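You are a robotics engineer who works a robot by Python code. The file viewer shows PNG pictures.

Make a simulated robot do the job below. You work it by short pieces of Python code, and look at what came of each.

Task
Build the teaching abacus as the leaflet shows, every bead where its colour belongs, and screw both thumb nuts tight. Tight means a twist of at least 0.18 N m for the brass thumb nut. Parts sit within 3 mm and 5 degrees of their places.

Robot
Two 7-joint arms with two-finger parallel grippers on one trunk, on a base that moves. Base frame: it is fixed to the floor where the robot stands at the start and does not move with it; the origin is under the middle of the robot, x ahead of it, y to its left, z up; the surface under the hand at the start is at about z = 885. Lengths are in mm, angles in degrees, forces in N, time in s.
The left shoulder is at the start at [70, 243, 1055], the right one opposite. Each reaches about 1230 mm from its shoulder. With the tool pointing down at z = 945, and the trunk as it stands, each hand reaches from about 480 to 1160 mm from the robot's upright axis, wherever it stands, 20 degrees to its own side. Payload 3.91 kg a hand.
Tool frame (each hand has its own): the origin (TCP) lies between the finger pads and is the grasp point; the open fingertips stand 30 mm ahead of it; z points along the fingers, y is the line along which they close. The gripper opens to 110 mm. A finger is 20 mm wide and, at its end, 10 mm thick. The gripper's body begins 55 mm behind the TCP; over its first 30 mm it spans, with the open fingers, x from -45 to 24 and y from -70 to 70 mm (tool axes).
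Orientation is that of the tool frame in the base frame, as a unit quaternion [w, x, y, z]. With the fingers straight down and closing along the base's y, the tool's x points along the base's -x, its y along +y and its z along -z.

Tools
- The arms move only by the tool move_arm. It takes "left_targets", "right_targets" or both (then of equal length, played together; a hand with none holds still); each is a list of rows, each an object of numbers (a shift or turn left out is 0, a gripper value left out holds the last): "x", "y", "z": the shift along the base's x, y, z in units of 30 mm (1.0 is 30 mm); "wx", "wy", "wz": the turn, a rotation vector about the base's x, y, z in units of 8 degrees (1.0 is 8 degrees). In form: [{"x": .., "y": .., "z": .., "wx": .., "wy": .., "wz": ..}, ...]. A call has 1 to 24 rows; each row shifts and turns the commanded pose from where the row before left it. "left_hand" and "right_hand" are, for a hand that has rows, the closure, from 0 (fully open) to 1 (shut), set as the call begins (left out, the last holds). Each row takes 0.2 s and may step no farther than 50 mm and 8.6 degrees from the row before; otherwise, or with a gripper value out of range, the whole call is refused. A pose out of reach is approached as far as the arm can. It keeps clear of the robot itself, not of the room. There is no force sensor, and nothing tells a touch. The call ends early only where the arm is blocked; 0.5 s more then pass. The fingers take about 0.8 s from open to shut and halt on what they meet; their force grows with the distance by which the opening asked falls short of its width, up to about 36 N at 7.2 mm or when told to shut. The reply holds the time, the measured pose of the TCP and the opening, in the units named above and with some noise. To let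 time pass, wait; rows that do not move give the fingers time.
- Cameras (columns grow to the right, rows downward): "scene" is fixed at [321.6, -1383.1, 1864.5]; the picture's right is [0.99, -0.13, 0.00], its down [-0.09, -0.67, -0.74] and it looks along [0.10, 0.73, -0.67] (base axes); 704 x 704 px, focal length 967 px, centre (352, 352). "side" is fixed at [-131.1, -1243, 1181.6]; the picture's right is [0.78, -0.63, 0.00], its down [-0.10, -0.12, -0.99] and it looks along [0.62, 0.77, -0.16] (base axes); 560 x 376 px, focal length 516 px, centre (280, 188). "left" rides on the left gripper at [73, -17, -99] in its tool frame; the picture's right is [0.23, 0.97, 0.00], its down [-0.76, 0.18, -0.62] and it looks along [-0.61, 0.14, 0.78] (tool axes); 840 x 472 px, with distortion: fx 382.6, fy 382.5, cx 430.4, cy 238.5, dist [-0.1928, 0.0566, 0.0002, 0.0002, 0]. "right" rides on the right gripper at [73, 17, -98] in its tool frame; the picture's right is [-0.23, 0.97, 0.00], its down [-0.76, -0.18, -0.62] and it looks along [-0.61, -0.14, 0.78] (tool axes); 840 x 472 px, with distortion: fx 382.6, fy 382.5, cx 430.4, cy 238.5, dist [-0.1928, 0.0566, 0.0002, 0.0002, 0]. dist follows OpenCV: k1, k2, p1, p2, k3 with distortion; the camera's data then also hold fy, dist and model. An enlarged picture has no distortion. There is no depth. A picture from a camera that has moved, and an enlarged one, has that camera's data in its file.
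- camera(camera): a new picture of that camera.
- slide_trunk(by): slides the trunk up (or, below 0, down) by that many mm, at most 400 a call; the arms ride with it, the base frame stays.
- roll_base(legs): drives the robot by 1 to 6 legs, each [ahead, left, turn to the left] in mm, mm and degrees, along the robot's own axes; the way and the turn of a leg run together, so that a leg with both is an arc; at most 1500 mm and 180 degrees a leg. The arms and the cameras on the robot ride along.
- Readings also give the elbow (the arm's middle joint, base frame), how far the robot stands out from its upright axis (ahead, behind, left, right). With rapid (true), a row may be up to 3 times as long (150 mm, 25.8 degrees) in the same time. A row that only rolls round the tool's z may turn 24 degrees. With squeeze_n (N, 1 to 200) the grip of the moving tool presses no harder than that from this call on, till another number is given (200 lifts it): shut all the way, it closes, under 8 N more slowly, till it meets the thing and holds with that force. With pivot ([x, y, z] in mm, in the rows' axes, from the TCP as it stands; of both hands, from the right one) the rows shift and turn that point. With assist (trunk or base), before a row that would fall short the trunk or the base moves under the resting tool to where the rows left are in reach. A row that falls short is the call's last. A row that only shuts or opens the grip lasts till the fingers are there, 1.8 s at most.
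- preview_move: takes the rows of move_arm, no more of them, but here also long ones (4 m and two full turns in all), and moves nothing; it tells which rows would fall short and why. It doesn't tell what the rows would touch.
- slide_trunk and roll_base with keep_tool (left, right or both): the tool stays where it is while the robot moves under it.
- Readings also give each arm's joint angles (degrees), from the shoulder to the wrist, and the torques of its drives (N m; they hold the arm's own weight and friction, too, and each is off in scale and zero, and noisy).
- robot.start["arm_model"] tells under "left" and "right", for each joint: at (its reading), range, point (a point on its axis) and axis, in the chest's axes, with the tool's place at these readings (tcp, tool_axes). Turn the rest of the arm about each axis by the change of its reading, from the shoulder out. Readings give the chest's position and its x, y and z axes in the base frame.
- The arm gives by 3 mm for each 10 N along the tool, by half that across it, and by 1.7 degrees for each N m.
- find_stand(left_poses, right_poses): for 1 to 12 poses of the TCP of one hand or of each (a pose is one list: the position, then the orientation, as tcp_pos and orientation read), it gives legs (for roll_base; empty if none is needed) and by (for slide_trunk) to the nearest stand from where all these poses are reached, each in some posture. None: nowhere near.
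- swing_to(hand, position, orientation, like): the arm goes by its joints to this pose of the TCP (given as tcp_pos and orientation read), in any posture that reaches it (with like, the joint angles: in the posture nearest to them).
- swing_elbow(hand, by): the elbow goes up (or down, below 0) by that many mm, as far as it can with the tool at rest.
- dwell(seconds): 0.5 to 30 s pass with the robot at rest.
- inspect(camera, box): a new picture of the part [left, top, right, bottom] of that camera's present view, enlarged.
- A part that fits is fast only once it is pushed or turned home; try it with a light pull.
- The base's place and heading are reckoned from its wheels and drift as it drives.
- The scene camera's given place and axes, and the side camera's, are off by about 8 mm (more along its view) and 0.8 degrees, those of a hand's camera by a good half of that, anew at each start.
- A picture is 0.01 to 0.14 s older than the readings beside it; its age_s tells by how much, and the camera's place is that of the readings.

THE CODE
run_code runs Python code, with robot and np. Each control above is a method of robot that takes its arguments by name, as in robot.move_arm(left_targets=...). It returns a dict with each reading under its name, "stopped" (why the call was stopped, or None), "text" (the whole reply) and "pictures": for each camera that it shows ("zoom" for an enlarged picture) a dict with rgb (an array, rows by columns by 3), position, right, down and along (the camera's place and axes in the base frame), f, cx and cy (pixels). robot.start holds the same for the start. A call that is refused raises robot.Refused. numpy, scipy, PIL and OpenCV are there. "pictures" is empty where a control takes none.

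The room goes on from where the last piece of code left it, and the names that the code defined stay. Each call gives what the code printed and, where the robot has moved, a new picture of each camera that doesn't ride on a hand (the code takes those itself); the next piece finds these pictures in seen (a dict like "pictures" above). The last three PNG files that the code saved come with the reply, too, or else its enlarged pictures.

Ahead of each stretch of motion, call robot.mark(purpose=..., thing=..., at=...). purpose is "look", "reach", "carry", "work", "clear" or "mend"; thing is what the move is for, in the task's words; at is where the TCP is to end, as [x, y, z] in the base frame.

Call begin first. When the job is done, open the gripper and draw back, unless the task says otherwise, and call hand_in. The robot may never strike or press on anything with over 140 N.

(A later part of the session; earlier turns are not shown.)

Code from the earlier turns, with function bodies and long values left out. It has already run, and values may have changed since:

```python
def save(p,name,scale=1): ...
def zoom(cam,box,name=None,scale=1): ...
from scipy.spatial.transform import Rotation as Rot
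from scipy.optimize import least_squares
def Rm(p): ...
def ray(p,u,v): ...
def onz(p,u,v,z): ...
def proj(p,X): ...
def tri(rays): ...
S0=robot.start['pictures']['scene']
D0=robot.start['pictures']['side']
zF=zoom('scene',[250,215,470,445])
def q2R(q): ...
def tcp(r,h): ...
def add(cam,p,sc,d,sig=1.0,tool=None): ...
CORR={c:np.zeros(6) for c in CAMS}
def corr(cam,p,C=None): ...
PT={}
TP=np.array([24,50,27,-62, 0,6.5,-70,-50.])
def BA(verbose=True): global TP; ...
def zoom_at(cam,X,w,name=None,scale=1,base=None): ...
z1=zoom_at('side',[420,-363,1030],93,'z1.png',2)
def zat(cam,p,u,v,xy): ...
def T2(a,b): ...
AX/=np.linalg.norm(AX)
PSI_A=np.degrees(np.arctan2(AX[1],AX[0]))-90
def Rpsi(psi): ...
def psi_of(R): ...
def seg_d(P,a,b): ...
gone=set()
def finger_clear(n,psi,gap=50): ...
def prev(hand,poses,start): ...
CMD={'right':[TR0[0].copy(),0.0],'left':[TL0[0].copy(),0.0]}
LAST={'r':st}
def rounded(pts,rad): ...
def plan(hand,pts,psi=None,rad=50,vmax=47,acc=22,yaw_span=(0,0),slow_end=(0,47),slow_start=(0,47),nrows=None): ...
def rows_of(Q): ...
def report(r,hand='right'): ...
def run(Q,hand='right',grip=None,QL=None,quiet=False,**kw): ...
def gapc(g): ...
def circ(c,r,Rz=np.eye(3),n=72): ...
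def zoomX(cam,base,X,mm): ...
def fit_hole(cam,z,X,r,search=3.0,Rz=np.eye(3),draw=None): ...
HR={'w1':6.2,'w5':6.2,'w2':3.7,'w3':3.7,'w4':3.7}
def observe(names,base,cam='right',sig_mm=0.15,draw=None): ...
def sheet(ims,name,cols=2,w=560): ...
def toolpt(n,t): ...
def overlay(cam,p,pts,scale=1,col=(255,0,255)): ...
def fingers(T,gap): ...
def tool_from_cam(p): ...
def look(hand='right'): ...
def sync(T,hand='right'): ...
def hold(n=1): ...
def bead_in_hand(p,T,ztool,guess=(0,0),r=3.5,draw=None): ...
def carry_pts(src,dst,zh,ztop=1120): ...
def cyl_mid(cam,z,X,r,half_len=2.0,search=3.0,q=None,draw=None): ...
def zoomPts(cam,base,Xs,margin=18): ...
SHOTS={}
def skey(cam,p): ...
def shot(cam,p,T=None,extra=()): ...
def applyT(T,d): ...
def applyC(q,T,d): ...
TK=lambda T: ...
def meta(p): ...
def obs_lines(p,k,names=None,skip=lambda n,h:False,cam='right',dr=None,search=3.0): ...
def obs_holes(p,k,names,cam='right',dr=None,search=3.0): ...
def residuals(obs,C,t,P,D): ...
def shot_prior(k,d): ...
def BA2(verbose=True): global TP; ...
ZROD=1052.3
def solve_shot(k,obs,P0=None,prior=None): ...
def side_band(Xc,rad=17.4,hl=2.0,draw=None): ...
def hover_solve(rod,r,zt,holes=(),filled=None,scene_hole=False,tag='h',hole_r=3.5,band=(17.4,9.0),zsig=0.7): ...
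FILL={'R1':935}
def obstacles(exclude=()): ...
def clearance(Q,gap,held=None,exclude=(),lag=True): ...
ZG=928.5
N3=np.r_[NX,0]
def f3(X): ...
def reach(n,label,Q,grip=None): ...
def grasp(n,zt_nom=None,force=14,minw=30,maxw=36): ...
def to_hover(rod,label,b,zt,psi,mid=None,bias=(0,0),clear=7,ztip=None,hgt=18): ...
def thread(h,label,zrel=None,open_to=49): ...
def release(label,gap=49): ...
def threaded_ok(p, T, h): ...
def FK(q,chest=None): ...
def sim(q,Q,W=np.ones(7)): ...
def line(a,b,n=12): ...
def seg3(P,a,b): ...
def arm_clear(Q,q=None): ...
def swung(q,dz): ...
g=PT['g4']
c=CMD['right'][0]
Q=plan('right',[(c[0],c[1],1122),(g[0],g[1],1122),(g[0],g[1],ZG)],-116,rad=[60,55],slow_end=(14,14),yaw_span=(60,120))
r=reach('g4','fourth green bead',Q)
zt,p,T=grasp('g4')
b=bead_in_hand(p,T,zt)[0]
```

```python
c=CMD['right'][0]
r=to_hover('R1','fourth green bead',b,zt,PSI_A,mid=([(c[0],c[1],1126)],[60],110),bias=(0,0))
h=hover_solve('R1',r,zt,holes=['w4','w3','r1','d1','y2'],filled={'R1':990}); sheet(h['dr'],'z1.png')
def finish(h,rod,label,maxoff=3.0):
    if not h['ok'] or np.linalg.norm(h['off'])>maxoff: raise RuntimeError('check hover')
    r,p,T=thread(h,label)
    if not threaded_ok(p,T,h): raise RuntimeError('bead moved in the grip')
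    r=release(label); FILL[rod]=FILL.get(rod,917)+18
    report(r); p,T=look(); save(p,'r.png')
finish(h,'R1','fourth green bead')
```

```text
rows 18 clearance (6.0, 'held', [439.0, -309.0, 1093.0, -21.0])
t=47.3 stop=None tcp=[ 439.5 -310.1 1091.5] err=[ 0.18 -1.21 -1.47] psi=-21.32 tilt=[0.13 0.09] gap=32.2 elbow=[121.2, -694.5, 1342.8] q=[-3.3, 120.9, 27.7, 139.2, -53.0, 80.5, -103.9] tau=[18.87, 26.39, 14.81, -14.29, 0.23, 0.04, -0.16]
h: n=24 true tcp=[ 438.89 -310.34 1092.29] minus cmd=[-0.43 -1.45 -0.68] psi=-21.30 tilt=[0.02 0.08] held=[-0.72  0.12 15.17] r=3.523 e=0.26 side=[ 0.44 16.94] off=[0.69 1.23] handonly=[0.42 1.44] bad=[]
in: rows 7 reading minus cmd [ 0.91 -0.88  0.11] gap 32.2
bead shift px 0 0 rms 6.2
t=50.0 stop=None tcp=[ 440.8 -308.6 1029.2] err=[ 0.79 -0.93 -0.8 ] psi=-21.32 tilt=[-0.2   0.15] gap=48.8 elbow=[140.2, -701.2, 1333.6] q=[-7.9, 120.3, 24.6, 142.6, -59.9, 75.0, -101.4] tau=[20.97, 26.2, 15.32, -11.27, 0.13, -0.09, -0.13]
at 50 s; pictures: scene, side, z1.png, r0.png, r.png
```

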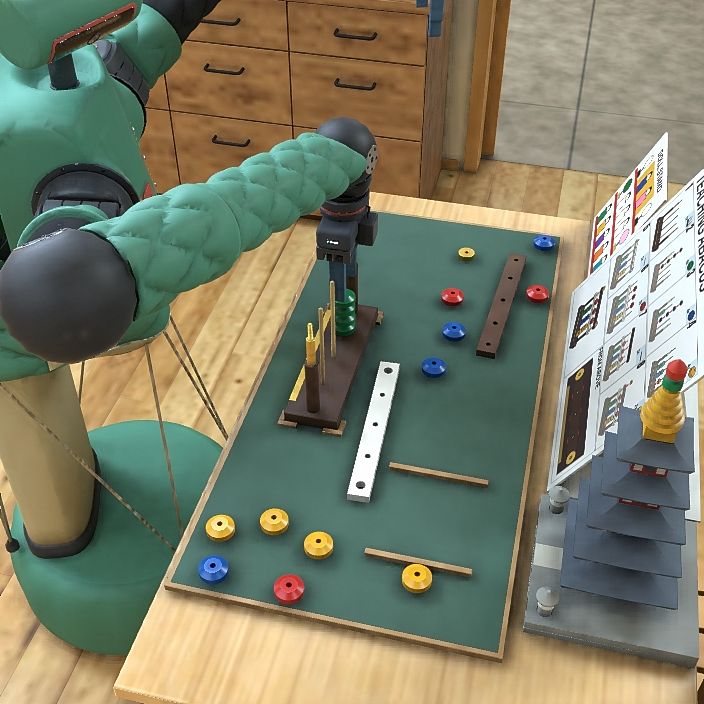

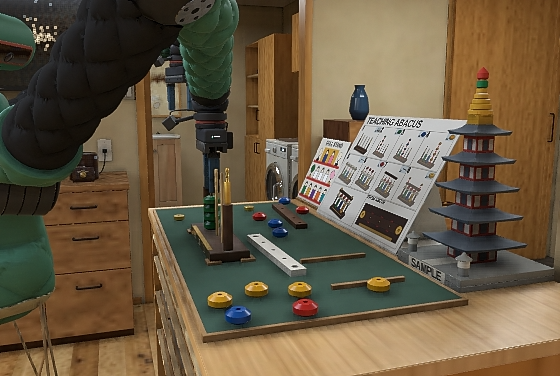

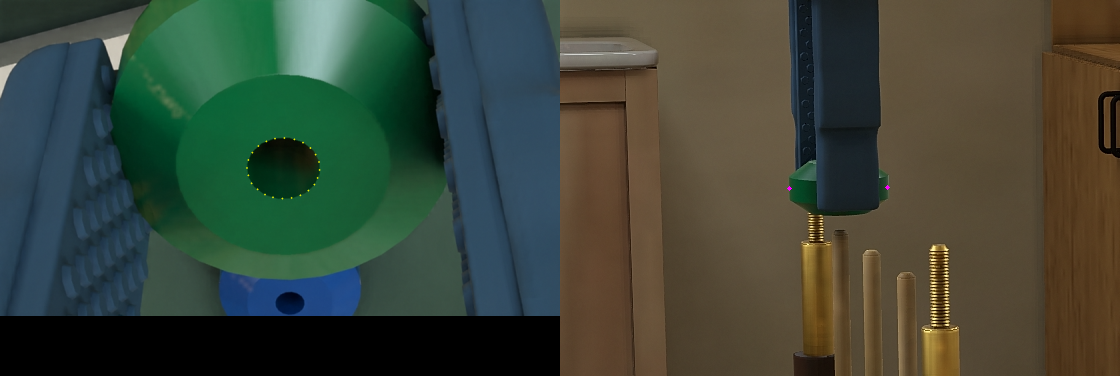

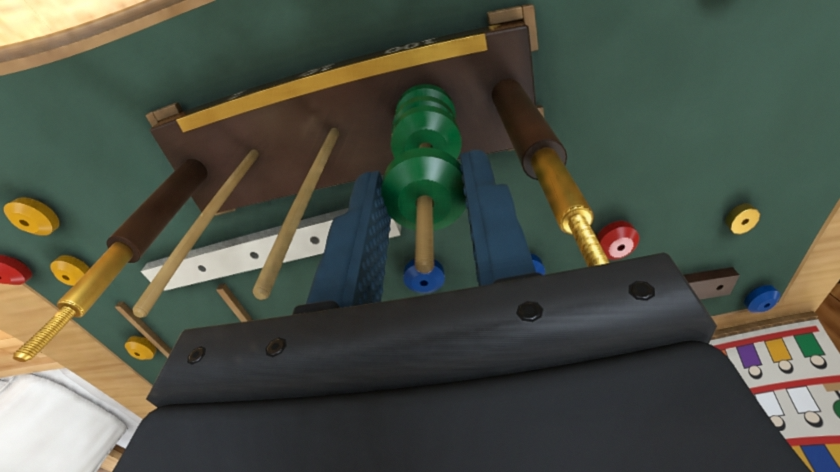

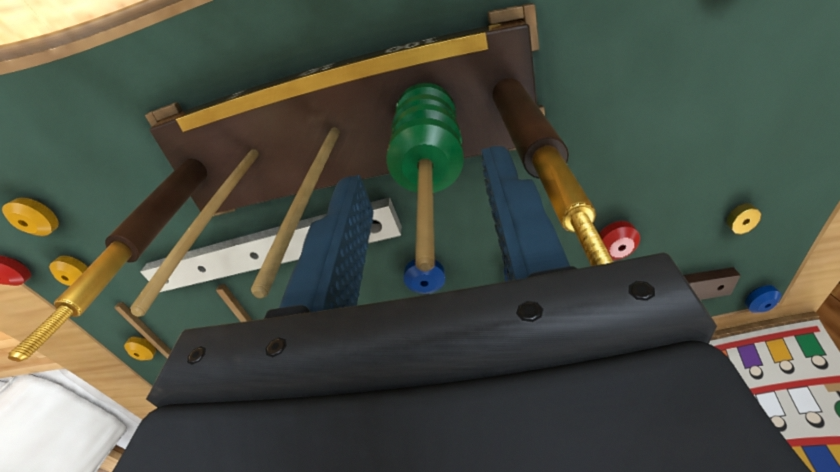

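```python
def check(Q,gap,held=None,minc=4):
    cl=clearance(Q,gap,held); ac=arm_clear(Q); print('rows',len(Q)-1,'hand',cl,'arm',ac[:3])
    if cl[0]<minc or ac[0][0]<20 or ac[2]<1040: raise RuntimeError('too close')
def reach_far(n,label,psi):
    g=PT[n]; c=CMD['right'][0]; e=c+N3*70+[0,0,8]; d=np.linalg.norm(g[:2]-e[:2]); u=(g[:2]-e[:2])/d
    if d<140: pts=[e,(g[0],g[1],1025),(g[0],g[1],ZG)]; rad=[35,45]
    else: pts=[e,(*(g[:2]-u*35),1025),(g[0],g[1],985),(g[0],g[1],ZG)]; rad=[35,80,30]
    Q=plan('right',pts,psi,rad=rad,slow_end=(14,14),yaw_span=(45,55)); check(Q,49)
    return reach(n,label,Q)
def pick(n):
    zt,p,T=grasp(n); b,rr,e,sc=bead_in_hand(p,T,zt); print('held',b,round(rr,2),round(e,2)); gone.add(n)
    if sc<0.3 or np.abs(b[:2]).max()>3.9: save(p,'r.png'); raise RuntimeError('odd hold')
    return b,zt
def holes_left(): return [n for n in('w4','w3','w5','r1','d1','y2','r3','y1') if n not in gone and n[0] not in gone]
def filled(): return {k:v+12 for k,v in FILL.items()}
for n,label in(('b3','first blue bead'),('b2','second blue bead')):
    reach_far(n,label,PSI_A); b,zt=pick(n)
    r=to_hover('R2',label,b,zt,PSI_A,bias=(0.2,0.4))
    h=hover_solve('R2',r,zt,holes=holes_left(),filled=filled()); sheet(h['dr'],'z1.png')
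    finish(h,'R2',label)
```

```text
rows 8 hand (4.4, 'fin1', [451.0, -312.0, 1031.0, -21.0]) arm ((75, 'fore2', [561.0, -393.0, 929.0]), 'elbow min z', 1293)
t=52.1 stop=None tcp=[ 562.6 -392.8  928.8] err=[1.33 0.04 0.3 ] psi=-21.32 tilt=[-0.2   0.15] gap=48.8 elbow=[205.7, -709.4, 1293.5] q=[-22.2, 119.2, 18.6, 129.6, -72.4, 68.3, -112.1] tau=[32.16, 25.96, 18.87, -6.83, 0.07, 0.07, -0.06]
grasp b3 gap 34.2 z [928.8 928.3 928.4 928.4] zt 15.54 xy err [ 0.75 -0.55]
held [ 0.27  0.05 15.54] 3.57 0.25
rows 10 clearance (5.8, 'held', [420.0, -363.0, 1093.0, -21.0])
t=55.8 stop=None tcp=[ 419.6 -366.4 1092.3] err=[-0.24 -3.47 -0.54] psi=-21.20 tilt=[-0.25 -0.07] gap=34.2 elbow=[82.7, -738.5, 1275.8] q=[6.1, 112.2, 20.2, 139.6, -56.2, 89.2, -106.6] tau=[15.94, 29.42, 16.12, -12.37, 0.22, 0.06, -0.06]
no hole w3 4.01 0.14 0.6
h: n=26 true tcp=[ 421.28 -366.05 1091.76] minus cmd=[ 1.44 -3.12 -1.08] psi=-21.21 tilt=[-0.31 -0.04] held=[ 0.91  0.23 14.5 ] r=3.568 e=0.29 side=[ 0.88 17.12] off=[-0.96  2.34] handonly=[-1.6   2.74] bad=[('right', 'P1', 1061, [3.6, 0.0]), ('right', 'P1', 1034, [3.0, 0.0]), ('right', 'P2', 1034, [2.8, 0.0]), ('right', 'P2', 1012, [3.1, 0.0]), ('right', 'R2', 1005, [-2.7, 0.0]), ('right', 'R2', 965, [-2.8, 0.0]), ('right', 'R2', 930, [-3.1, 0.0]), ('right', 'y1', None, [0.3, -2.6])]
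Traceback (most recent call last):
  File "code35", line 21, in <module>
    finish(h,'R2',label)
    ~~~~~~^^^^^^^^^^^^^^
  File "code34", line 6, in finish
    if not h['ok'] or np.linalg.norm(h['off'])>maxoff: raise RuntimeError('check hover')
                                                       ^^^^^^^^^^^^^^^^^^^^^^^^^^^^^^^^^
RuntimeError: check hover
at 56 s; pictures: scene, side, z1.png
```

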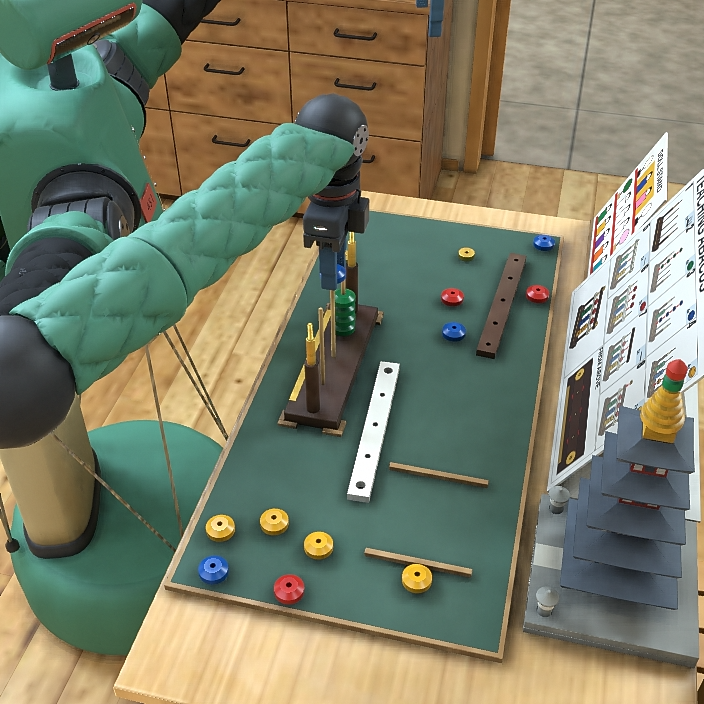

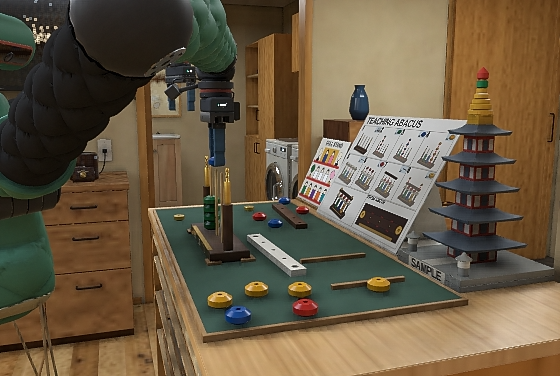

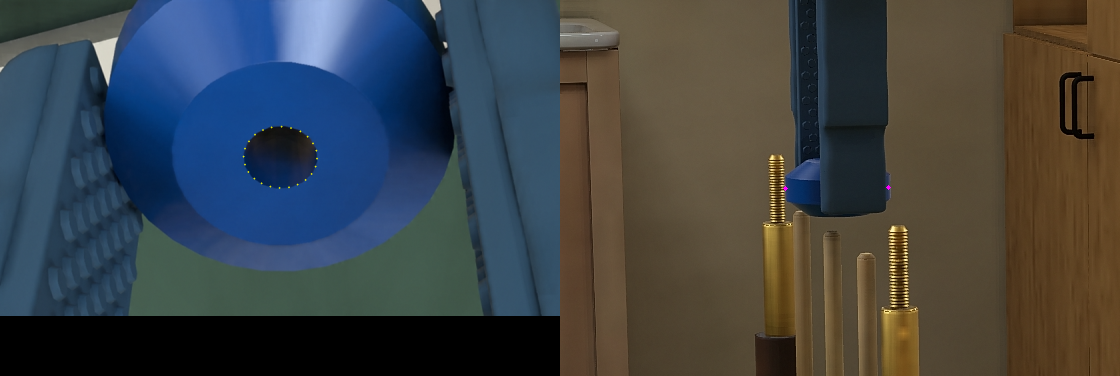

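```python
print({tuple(o['p']['position']) for o in h['obs'] if o['cam']=='right'})
h=hover_solve('R2',r,zt,holes=holes_left(),filled=filled()); sheet(h['dr'],'z1.png')
print({tuple(o['p']['position']) for o in h['obs'] if o['cam']=='right'})
def base_check():
    z=zoomX('side',D0,[420,-363,1030],100); zc_=zoomX('scene',S0,[400,-420,1000],150)
    for cam,zz,L in(('side',z,[('P1',1034,5.7),('R2',1030,3),('R2',1040,3),('P2',1034,5.7),('P2',1055,2.9)]),('scene',zc_,[('P2',1020,5.7),('P2',1055,2.9),('R3',1035,3),('R3',1000,3)])):
        print(cam,[(n,None if m is None else round(float(m[1]),2)) for n,hh,rad in L for m in[cyl_mid(cam,zz,(*PT[n][:2],hh),rad,search=1.5)]])
base_check()
for cam,zz,L in(('scene',zF,[('P2',1020,5.7),('P2',1055,2.9),('R3',1035,3),('R3',1000,3)]),('side',z1,[('P1',1034,5.7),('R2',1030,3),('R2',1040,3),('P2',1034,5.7),('P2',1055,2.9)])):
    print('start',cam,[(n,None if m is None else round(float(m[1]),2)) for n,hh,rad in L for m in[cyl_mid(cam,zz,(*PT[n][:2],hh),rad,search=1.5)]])
```

```text
{(np.float64(358.5), np.float64(-321.7), np.float64(1190.0))}
no hole w3 4.01 0.15 0.6
h: n=26 true tcp=[ 421.27 -366.04 1091.76] minus cmd=[ 1.43 -3.11 -1.08] psi=-21.21 tilt=[-0.3  -0.05] held=[ 0.89  0.22 14.54] r=3.568 e=0.30 side=[ 0.85 17.13] off=[-0.97  2.35] handonly=[-1.59  2.74] bad=[('right', 'P1', 1061, [3.5, 0.0]), ('right', 'P1', 1034, [2.9, 0.0]), ('right', 'P2', 1034, [2.8, 0.0]), ('right', 'P2', 1012, [3.1, 0.0]), ('right', 'R2', 1005, [-2.6, 0.0]), ('right', 'R2', 965, [-2.8, 0.0]), ('right', 'R2', 930, [-3.1, 0.0]), ('right', 'y1', None, [0.3, -2.6])]
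{(np.float64(358.5), np.float64(-321.7), np.float64(1190.0))}
side [('P1', -0.26), ('R2', 0.39), ('R2', 0.35), ('P2', 0.23), ('P2', 0.48)]
scene [('P2', 0.53), ('P2', 0.47), ('R3', 0.14), ('R3', 0.11)]
start scene [('P2', -0.18), ('P2', -0.04), ('R3', 0.1), ('R3', -0.51)]
start side [('P1', -0.14), ('R2', -0.1), ('R2', -0.19), ('P2', -0.55), ('P2', -0.35)]
at 56 s; pictures: z1.png
```

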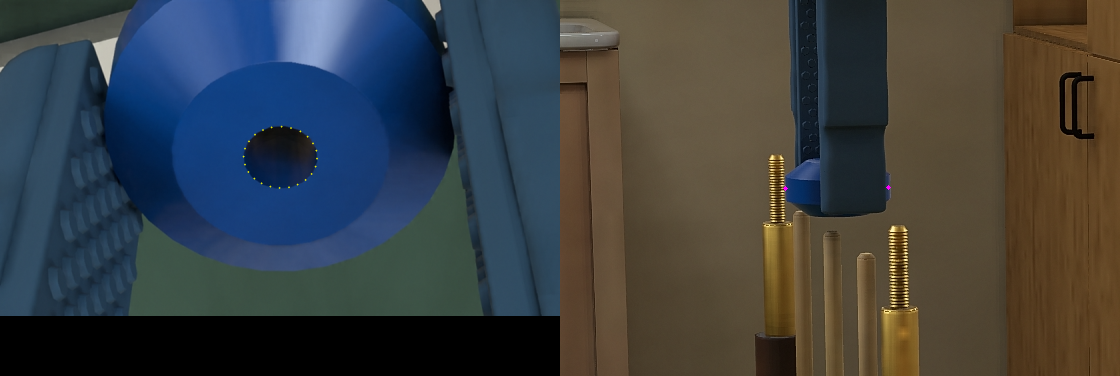

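```python
AB=['P1','R1','R2','R3','P2']; AB0={n:PT[n].copy() for n in AB}; BP=np.zeros(3)
def ab_pts(bp):
    c=AB0['R2'][:2]; a=bp[2]/107.7; M=np.array([[np.cos(a),-np.sin(a)],[np.sin(a),np.cos(a)]])
    return {n:np.r_[c+bp[:2]+M@(AB0[n][:2]-c),AB0[n][2]] for n in AB}
FIXL=[('side','P1',1052,2.9),('side','R2',1042,3),('side','R3',1042,3),('side','P2',1030,5.7),('side','P2',1055,2.9)]
FB={}
for cam,n,hh,rad in FIXL:
    m=cyl_mid(cam,z1,(*AB0[n][:2],hh),rad,search=1.5,half_len=4); FB[(cam,n,hh)]=m[1]; print(n,hh,np.round(m[1:],2))
def obs_fixed(k):
    z=zoomX('side',D0,[420,-363,1030],100); q=corr('side',z); out=[]
    for cam,n,hh,rad in FIXL:
        X=np.r_[PT[n][:2],hh]; m=cyl_mid(cam,z,X,rad,search=1.5,half_len=4)
        if m is None or abs(m[2]-rad)>0.5 or m[3]<0.06: continue
        v=X[:2]-q['position'][:2]; v/=np.linalg.norm(v); lat=np.array([-v[1],v[0],0])
        out.append(dict(cam=cam,p=meta(z),uv=proj(q,X+lat*(m[1]-FB[(cam,n,hh)]-0.15)),n=n,h=hh,sig=0.15/m[4],shot=k,kind='line'))
    return out
def solve_shot(k,obs,P0=None,prior=None,update=True):
    global BP
    P0=P0 or {}; ns=list(P0); bp0=BP.copy()
    x0=np.concatenate([SHOTS[k]['d'],BP]+[P0[n] for n in ns])
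    def res(x):
        P=dict(PT); P.update(ab_pts(x[6:9])); P.update({n:x[9+3*i:12+3*i] for i,n in enumerate(ns)})
        return np.concatenate([residuals(obs,CORR,TP,P,{k:x[:6]}),shot_prior(k,x[:6]),(x[6:9]-bp0)/0.5,prior(P) if prior else []])
    s=least_squares(res,x0,loss='soft_l1',f_scale=1.0); s=least_squares(res,s.x,loss='cauchy',f_scale=2.0)
    SHOTS[k]['d']=s.x[:6].copy(); r=s.fun[:2*len(obs)].reshape(-1,2)
    if update: BP=s.x[6:9].copy(); PT.update(ab_pts(BP))
    bad=[(o['cam'],o['n'],o.get('h'),np.round(e,1).tolist()) for o,e in zip(obs,r) if np.abs(e).max()>2.5]
    return applyT(SHOTS[k]['T'],s.x[:6]),{n:s.x[9+3*i:12+3*i] for i,n in enumerate(ns)},bad
def hover_solve(rod,r,zt,holes=(),filled=None,scene_hole=False,tag='h',hole_r=3.5,band=(17.4,9.0),zsig=0.5,skip=None,use_side=True):
    p,T=look(); k=shot('right',p); SHOTS[k]['extra']=[tcp(r,'right')]; dr=[]
    filled=filled or {}
    obs=obs_lines(p,k,skip=skip or(lambda n,h:(n==rod and h>1020) or h<filled.get(n,0)),search=4)+obs_holes(p,k,holes)+obs_fixed(k)
    T1_,_,bad=solve_shot(k,obs)
    X=T[0]+T[1]@np.array([0,0,zt]); z=zoomX('right',p,X,40)
    c,rr,e,sc=fit_hole('right',z,X,hole_r,search=4,Rz=T[1],draw=dr)
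    o,d=ray(corr('right',z),*c); o=T[1].T@(o-T[0]); d=T[1].T@d; b0=o+d*(zt-o[2])/d[2]
    obs.append(dict(cam='right',p=meta(z),uv=c,n='held',sig=1.0,shot=k,kind='held'))
    Xw=T1_[0]+T1_[1]@b0; hand_only=PT[rod][:2]-Xw[:2]
    zs_,m=side_band(Xw-[0,0,band[1]],band[0],draw=dr)
    if use_side and m is not None and abs(m[2]-band[0])<0.6: obs.append(dict(cam='side',p=meta(zs_),uv=m[0],n='held',h=band[1],sig=0.25/m[4],shot=k,kind='toolline'))
    if scene_hole:
        zc_=zoomX('scene',S0,Xw,60); c2,rr2,e2,sc2=fit_hole('scene',zc_,Xw,hole_r,draw=dr)
        print('scene hole',round(rr2,2),round(e2,2),round(sc2,2))
        if sc2>0.3 and e2<0.6: obs.append(dict(cam='scene',p=meta(zc_),uv=c2,n='held',sig=1.0,shot=k,kind='held'))
    T2_,P,bad=solve_shot(k,obs,{'held':b0},lambda P:[(P['held'][2]-zt)/zsig])
    b=P['held']; Xb=T2_[0]+T2_[1]@(b+[0,0,12]); off=PT[rod][:2]-Xb[:2]
    print(f"{tag}: n={len(obs)} base={BP} true-cmd={T2_[0]-CMD['right'][0]} psi={psi_of(T2_[1]):.2f} tilt={np.degrees(T2_[1][:2,2])} held={b} e={e:.2f} side={None if m is None else np.round(m[1:3],2)} off={off} handonly={hand_only} bad={bad}")
    return dict(T=T2_,b=b,off=off,dr=dr,p=p,k=k,obs=obs,bad=bad,ok=(sc>0.3 and e<0.8 and len(obs)>=9 and len(bad)<=3))
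h=hover_solve('R2',r,zt,holes=holes_left(),filled=filled())
```

```text
P1 1052 [-0.09  2.36  0.1   0.36]
R2 1042 [-0.17  2.97  0.15  0.33]
R3 1042 [0.08 2.74 0.11 0.32]
P2 1030 [-0.5   5.41  0.13  0.3 ]
P2 1055 [-0.33  2.58  0.17  0.3 ]
no hole w3 4.01 0.14 0.6
h: n=31 base=[ 0.    0.45 -0.46] true-cmd=[ 1.26 -2.77 -1.24] psi=-21.24 tilt=[-0.24 -0.11] held=[ 1.93  0.47 12.89] e=0.29 side=[ 1.91 17.37] off=[0.03 1.87] handonly=[-1.43  2.86] bad=[('side', 'P1', 1052, [3.5, 0.0])]
at 56 s; pictures: 266_zoom.png, 267_zoom.png, 268_zoom.png
```

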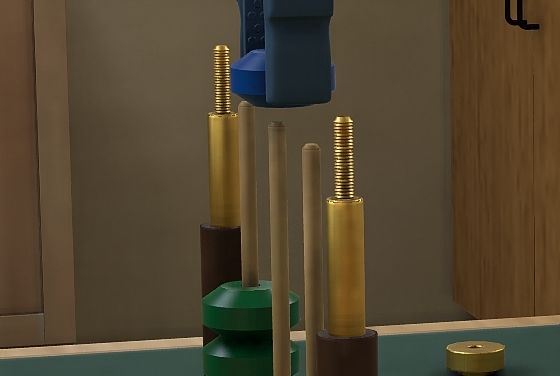

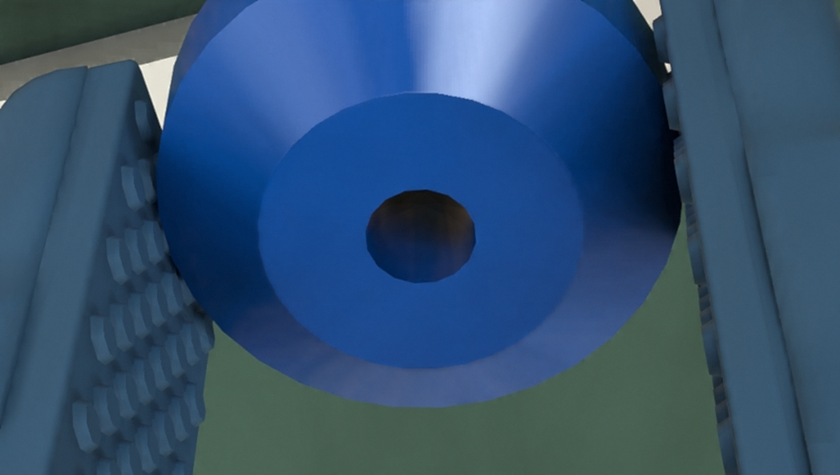

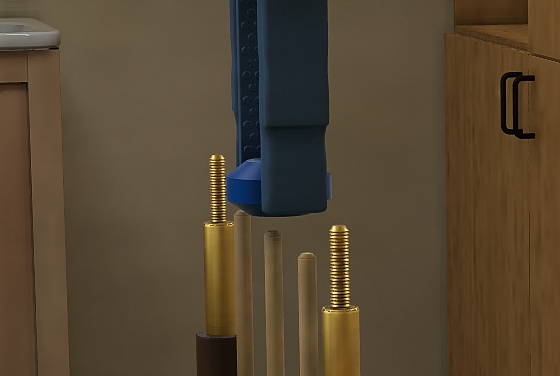

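```python
def side_band(Xc,rad=17.4,hl=2.0,draw=None):
    z=zoomX('side',D0,Xc,100)
    I=np.ascontiguousarray(z['rgb']).astype(np.uint8).copy()
    m=cyl_mid('side',z,Xc,rad-0.15,half_len=hl,search=0.7,draw=I)
    if draw is not None: draw.append(I)
    return z,m
FIXL=[f for f in FIXL if f[1]!='P1']+[('side','P1',1030,5.7)][:0]
h=hover_solve('R2',r,zt,holes=holes_left(),filled=filled())
print(r['chest position'],r['chest axes'])
c=CMD['right'][0]; tgt=c[:2]+h['off']
r=run(plan('right',[(*tgt,c[2]-2.5)],vmax=4,acc=4))
print(r['chest position'],r['chest axes'])
h=hover_solve('R2',r,zt,holes=holes_left(),filled=filled()); sheet(h['dr'],'z1.png')
```

```text
no hole w3 4.01 0.14 0.6
h: n=30 base=[-0.05  0.46 -0.42] true-cmd=[ 1.2  -2.74 -1.27] psi=-21.23 tilt=[-0.23 -0.12] held=[ 0.61  0.15 14.99] e=0.28 side=[ 0.6  17.17] off=[-1.07  2.64] handonly=[-1.43  2.84] bad=[]
[7.2, -1.2, 1052.8] [[1.0, -0.0002, -0.0065], [0.0002, 1.0, 0.0013], [0.0065, -0.0013, 1.0]]
t=56.4 stop=None tcp=[ 419.2 -360.5 1089.6] err=[ 0.43 -0.21 -0.74] psi=-21.20 tilt=[-0.13 -0.09] gap=34.2 elbow=[84.4, -736.5, 1276.0] q=[5.6, 112.5, 20.5, 140.0, -56.2, 88.5, -106.2] tau=[15.68, 28.94, 15.39, -13.58, 0.04, 0.04, -0.13]
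[7.1, -1.0, 1052.8] [[1.0, 0.0, -0.0064], [0.0, 1.0, 0.001], [0.0064, -0.001, 1.0]]
h: n=31 base=[-0.06  0.51 -0.41] true-cmd=[ 1.32 -1.8  -0.4 ] psi=-21.26 tilt=[-0.16 -0.16] held=[ 0.62  0.15 14.98] e=0.30 side=[ 0.6  17.19] off=[-0.14 -0.88] handonly=[-0.49 -0.69] bad=[]
at 56 s; pictures: scene, side, z1.png
```

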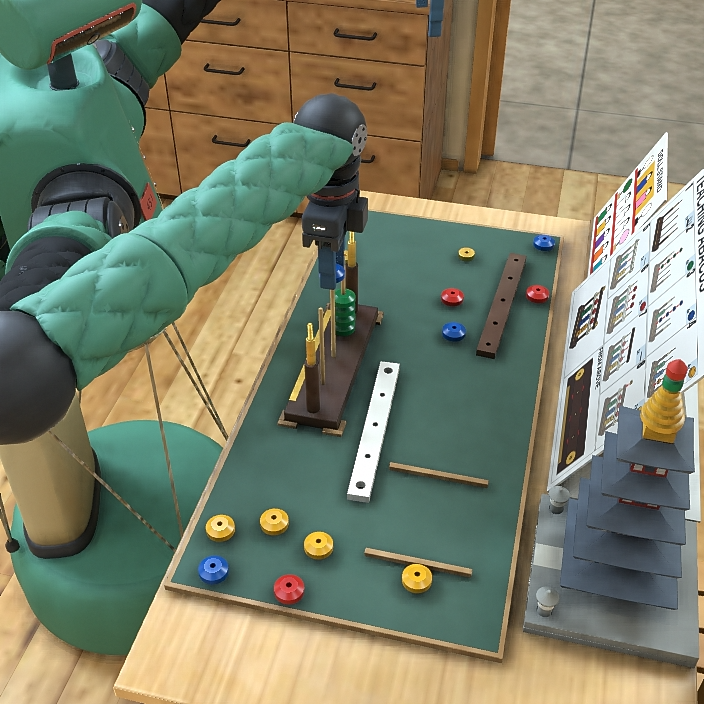

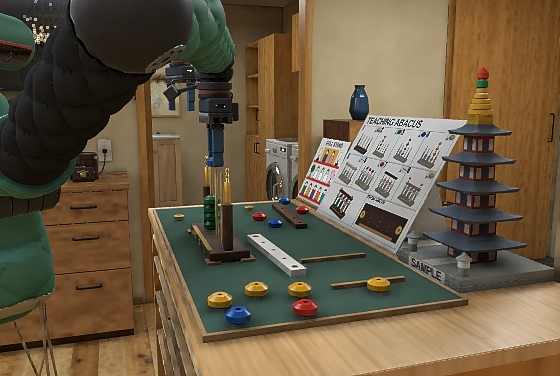

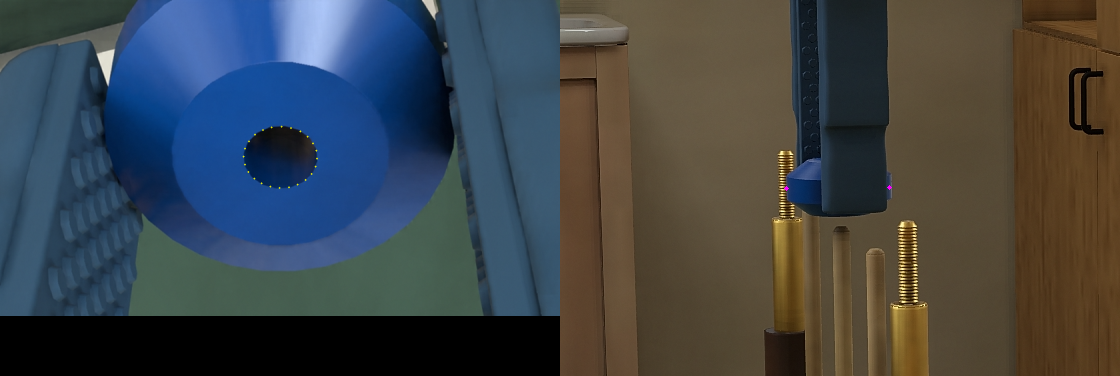

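```python
h['off']=h['off']*0.85
finish(h,'R2','first blue bead')
def resync():
    r=LAST['r']; p,T=look(); e=(np.array(r['right_tcp_pos'])+T[0])/2-CMD['right'][0]
    CMD['right'][0]=CMD['right'][0]+np.r_[e[:2]*0.5,0]
resync()
n,label='b2','second blue bead'
reach_far(n,label,PSI_A); b,zt=pick(n)
r=to_hover('R2',label,b,zt,PSI_A,bias=(0,0.5))
h=hover_solve('R2',r,zt,holes=holes_left(),filled=filled()); sheet(h['dr'],'z1.png')
```

```text
in: rows 7 reading minus cmd [-0.01 -1.   -1.59] gap 34.2
bead shift px 0 1 rms 10.4
t=58.9 stop=None tcp=[ 418.5 -360.2 1030.4] err=[-0.15  0.84  0.4 ] psi=-21.09 tilt=[-0.2   0.15] gap=49.2 elbow=[98.0, -749.8, 1249.5] q=[2.7, 109.7, 16.6, 143.5, -63.1, 85.0, -104.0] tau=[16.94, 29.99, 15.83, -10.28, 0.02, 0.01, -0.11]
rows 9 hand (15.1, 'fin1', [430.0, -365.0, 1031.0, -21.0]) arm ((107, 'fore2', [419.0, -361.0, 1030.0]), 'elbow min z', 1247)
t=61.3 stop=None tcp=[ 607.4 -319.3  927.9] err=[ 1.35  0.57 -0.6 ] psi=-21.09 tilt=[-0.2   0.15] gap=49.2 elbow=[288.9, -641.0, 1341.5] q=[-31.8, 130.2, 26.6, 126.2, -67.7, 61.7, -107.8] tau=[40.54, 19.9, 17.98, -8.66, 0.05, -0.18, -0.08]
grasp b2 gap 32.8 z [927.9 926.9 926.7 927.5] zt 14.31 xy err [0.77 0.51]
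held [ 0.58 -0.16 14.31] 3.58 0.21
rows 10 clearance (4.6, 'held', [420.0, -362.0, 1092.0, -21.0])
t=65.2 stop=None tcp=[ 417.6 -361.  1091.2] err=[-2.35  1.23 -0.41] psi=-21.20 tilt=[-0.11  0.02] gap=32.8 elbow=[89.4, -742.6, 1264.3] q=[4.4, 110.9, 22.6, 140.0, -56.5, 90.2, -105.3] tau=[16.64, 29.28, 15.56, -12.49, -0.01, 0.12, 0.01]
no hole w4 4.0 0.15 0.58
h: n=29 base=[ 0.17  0.7  -0.12] true-cmd=[-0.8   0.33 -0.74] psi=-21.24 tilt=[-0.18 -0.08] held=[ 0.98 -0.06 13.68] e=0.26 side=[ 0.67 17.09] off=[ 1.44 -0.84] handonly=[ 1.04 -0.6 ] bad=[]
at 65 s; pictures: scene, side, r0.png, r.png, z1.png
```

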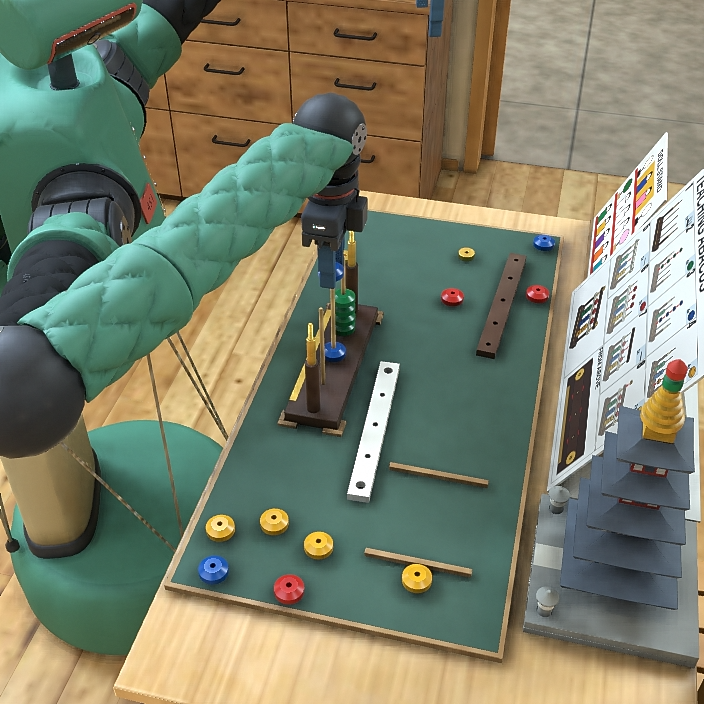

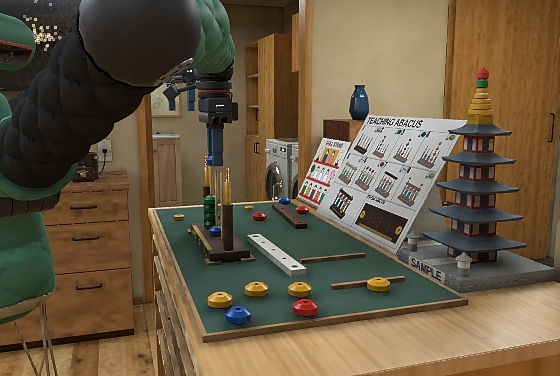

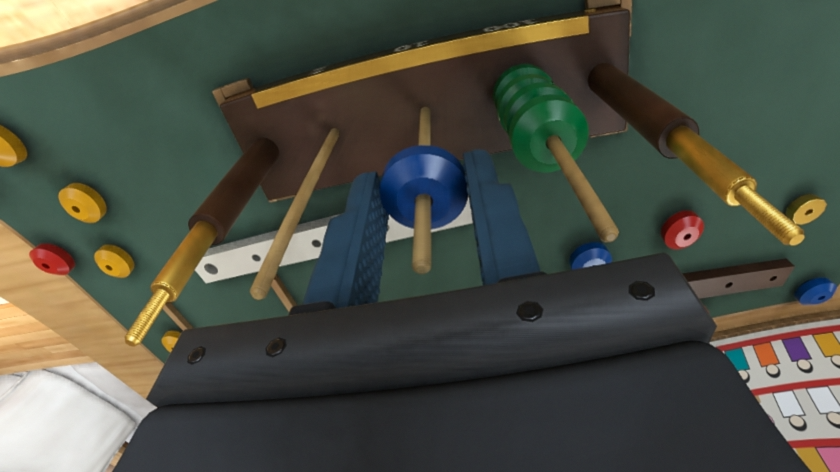

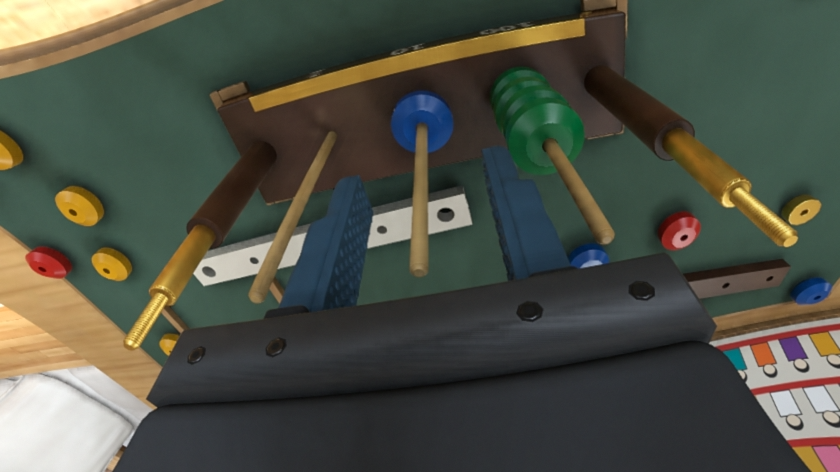

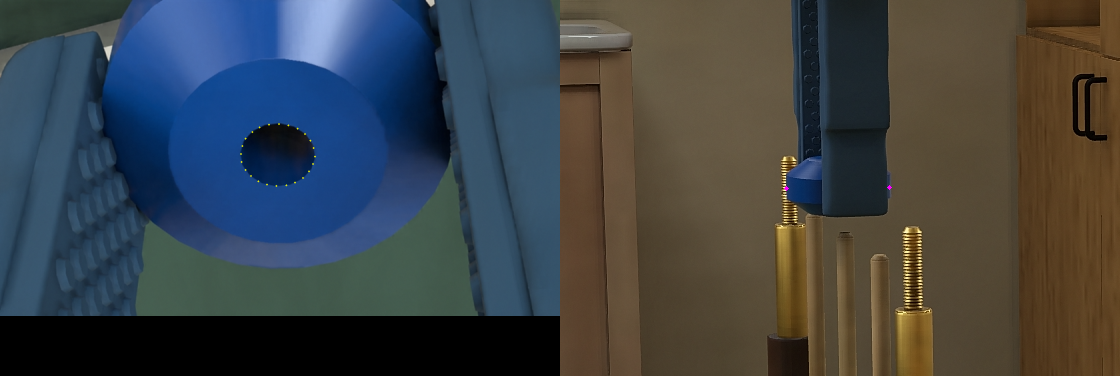

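```python
for n in('w2','w3','w4'): HR[n]=4.0
h['off']=np.array([1.25,-0.72])
finish(h,'R2','second blue bead'); resync()
def reach_near(n,label,psi,gap=49):
    g=PT[n]; c=CMD['right'][0]; d=np.linalg.norm(g[:2]-c[:2]); u=(g[:2]-c[:2])/d
    aP2=(c[:2]-PT['P2'][:2])@AX
    m=c[:2]+u*min(aP2+55,d-30)
    Q=plan('right',[(c[0],c[1],1120),(*m,1118),(g[0],g[1],1010),(g[0],g[1],ZG)],psi,rad=[28,60,45],slow_end=(14,14),yaw_span=(85,55)); check(Q,gap)
    return reach(n,label,Q)
def hover_near(rod,label,b,zt,psi,bias=(0,0),**kw):
    c=CMD['right'][0]; dst=PT[rod][:2]; d=np.linalg.norm(dst-c[:2]); u=(dst-c[:2])/d
    aP2=(dst-PT['P2'][:2])@AX; m=dst-u*min(aP2+55,d-30)
    return to_hover(rod,label,b,zt,psi,mid=([(c[0],c[1],1020),(*m,1123)],[60,55],30),bias=bias,**kw)
n,label='b4','third blue bead'
reach_near(n,label,-48); b,zt=pick(n)
r=hover_near('R2',label,b,zt,PSI_A,bias=(0,0.3))
h=hover_solve('R2',r,zt,holes=holes_left(),filled=filled()); sheet(h['dr'],'z1.png')
```

```text
in: rows 7 reading minus cmd [-1.05 -1.53 -0.55] gap 32.1
bead shift px -1 -1 rms 11.7
t=67.7 stop=None tcp=[ 420.7 -363.3 1028.1] err=[-0.5  -0.35 -1.9 ] psi=-21.20 tilt=[-0.23  0.04] gap=49.0 elbow=[101.4, -754.0, 1235.3] q=[1.1, 108.1, 18.6, 143.2, -63.8, 86.7, -103.5] tau=[17.45, 30.02, 16.08, -10.26, 0.18, 0.06, -0.09]
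rows 15 hand (15.2, 'tip1', [351.0, -493.0, 1112.0, -30.0]) arm ((104, 'fore2', [421.0, -363.0, 1030.0]), 'elbow min z', 1103)
t=72.9 stop=None tcp=[ 237.6 -700.8  928.2] err=[-0.66  0.44 -0.3 ] psi=-48.01 tilt=[-0.05 -0.1 ] gap=49.0 elbow=[-258.3, -649.0, 1190.8] q=[69.2, 134.9, -73.7, 132.5, -78.6, 81.1, -133.3] tau=[-18.82, 13.38, 20.22, -5.04, 0.07, -0.13, -0.11]
grasp b4 gap 31.8 z [928.2 926.9 928.6 927.3] zt 14.82 xy err [-1.24  0.32]
held [ 0.34  0.22 14.82] 3.53 0.23
rows 14 clearance (5.1, 'held', [420.0, -363.0, 1092.0, -21.0])
t=79.3 stop=None tcp=[ 421.9 -364.3 1092.6] err=[ 2.09 -1.79  0.48] psi=-21.32 tilt=[-0.09  0.13] gap=31.8 elbow=[81.2, -735.0, 1281.6] q=[6.1, 112.9, 19.7, 139.5, -56.0, 88.3, -106.8] tau=[15.08, 29.55, 15.69, -13.21, 0.21, -0.16, -0.07]
h: n=30 base=[ 0.19  0.33 -0.11] true-cmd=[ 2.14 -2.36 -0.11] psi=-21.34 tilt=[-0.19  0.14] held=[-0.03  0.14 15.26] e=0.19 side=[-0.45 17.03] off=[-2.34  1.83] handonly=[-2.13  1.67] bad=[]
at 79 s; pictures: scene, side, r0.png, r.png, z1.png
```

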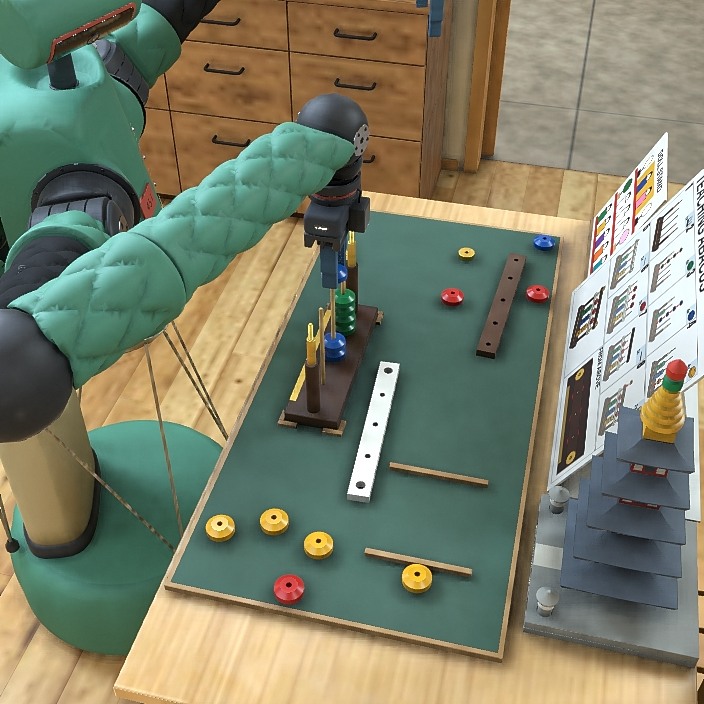

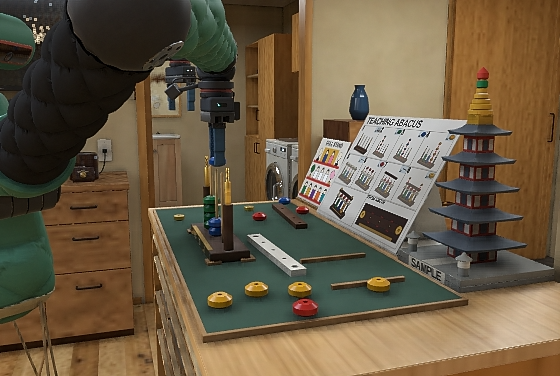

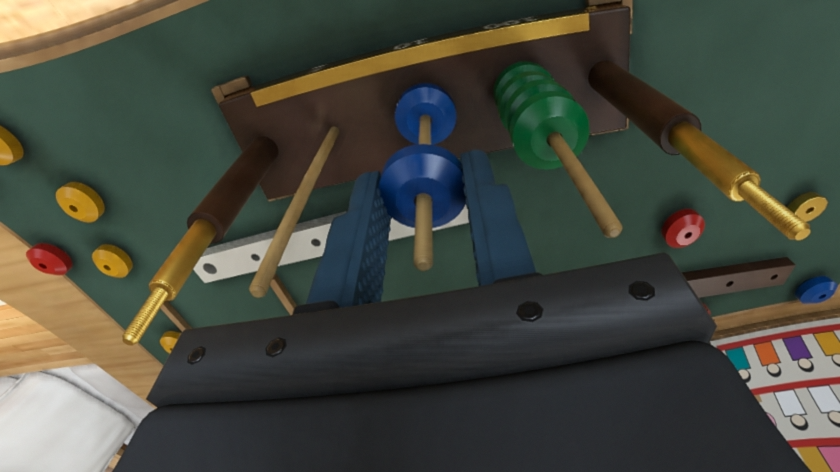

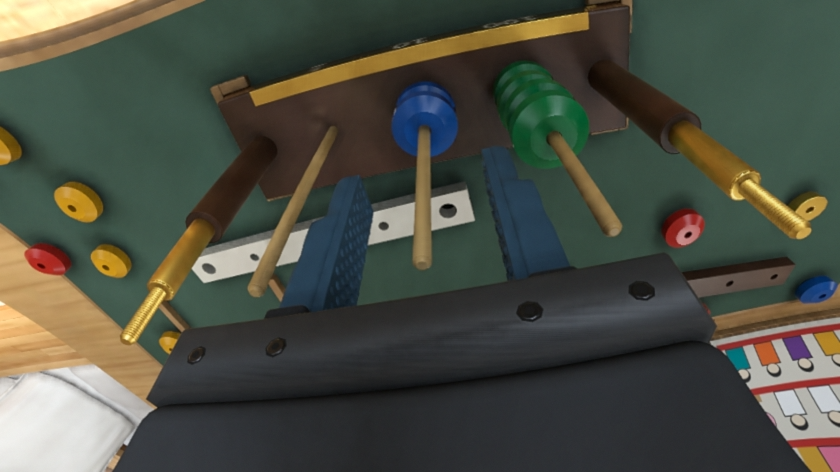

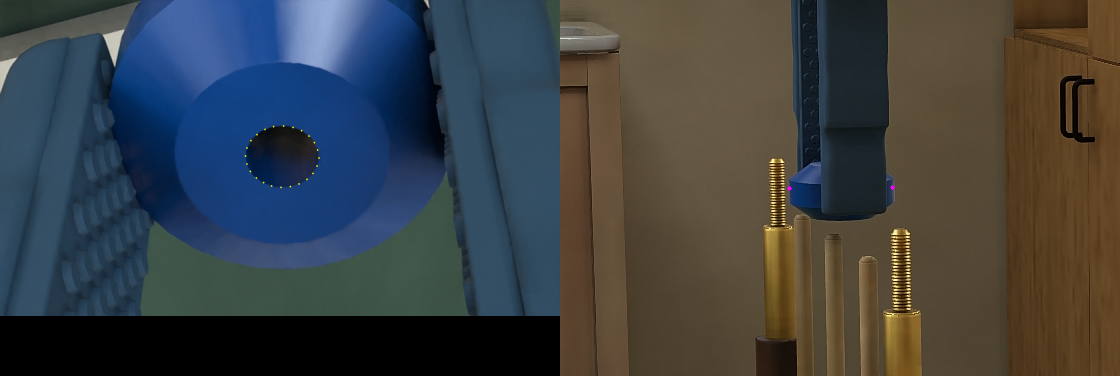

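```python
def centre(h,rod,zt,thr=1.9,**kw):
    for i in range(2):
        if not h['ok']: raise RuntimeError('check hover')
        if np.linalg.norm(h['off'])<thr: break
        c=CMD['right'][0]; gapz=h['T'][0][2]-h['b'][2]-18-ZROD
        r=run(plan('right',[(*(c[:2]+h['off']*0.85),c[2]-max(min(gapz-3.5,3),0.1))],vmax=4,acc=4),quiet=True)
        h=hover_solve(rod,r,zt,holes=holes_left(),filled=filled(),**kw)
    h['off']=h['off']*0.9
    return h
h=centre(h,'R2',zt); finish(h,'R2',label); resync()
n,label='b1','fourth blue bead'
reach_far(n,label,PSI_A); b,zt=pick(n)
r=to_hover('R2',label,b,zt,PSI_A,bias=(0,0.3))
h=hover_solve('R2',r,zt,holes=holes_left(),filled=filled()); sheet(h['dr'],'z1.png')
```

```text
h: n=30 base=[ 0.21  0.4  -0.11] true-cmd=[ 1.92 -0.53  0.5 ] psi=-21.40 tilt=[-0.22  0.03] held=[-0.01  0.15 15.24] e=0.16 side=[-0.43 17.21] off=[-0.09 -1.45] handonly=[ 0.11 -1.61] bad=[]
in: rows 7 reading minus cmd [ 0.8  -0.04 -1.  ] gap 31.8
bead shift px 0 0 rms 9.9
t=82.6 stop=None tcp=[ 417.5 -360.9 1031.1] err=[-0.24  1.36  1.1 ] psi=-21.43 tilt=[-0.11  0.02] gap=48.7 elbow=[96.6, -745.8, 1249.0] q=[3.5, 110.0, 15.7, 143.5, -63.0, 84.9, -104.1] tau=[15.79, 29.59, 16.04, -10.89, 0.14, 0.0, -0.14]
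rows 15 hand (16.1, 'fin1', [429.0, -366.0, 1031.0, -21.0]) arm ((49, 'upper', [802.0, -118.0, 934.0]), 'elbow min z', 1238)
t=86.2 stop=None tcp=[ 801.8 -120.2  929.9] err=[ 0.19 -2.62  1.4 ] psi=-21.20 tilt=[0. 0.] gap=48.7 elbow=[503.4, -515.0, 1237.4] q=[-65.5, 146.2, 64.3, 98.7, -71.7, 75.9, -100.6] tau=[65.62, 4.86, 23.12, -7.29, 0.22, -0.05, -0.06]
grasp b1 gap 34.2 z [929.9 929.  930.4 929.5] zt 16.77 xy err [ 0.76 -1.72]
held [-0.22  0.03 16.77] 3.55 0.2
rows 15 clearance (7.1, 'held', [419.0, -362.0, 1094.0, -21.0])
t=91.3 stop=None tcp=[ 418.7 -362.9 1093.9] err=[-0.7  -0.47 -0.17] psi=-21.20 tilt=[0.02 0.11] gap=34.2 elbow=[153.1, -768.9, 1160.7] q=[-32.5, 100.1, 65.0, 140.0, -59.6, 102.8, -97.4] tau=[21.17, 25.94, 16.51, -10.36, 0.16, 0.03, -0.12]
h: n=26 base=[ 0.11  0.43 -0.13] true-cmd=[ 0.43 -0.25 -0.24] psi=-21.28 tilt=[-0.02  0.16] held=[ 0.06  0.09 16.33] e=0.17 side=[ 0.51 16.85] off=[-0.27 -0.26] handonly=[-0.53 -0.05] bad=[]
at 91 s; pictures: scene, side, r0.png, r.png, z1.png
```

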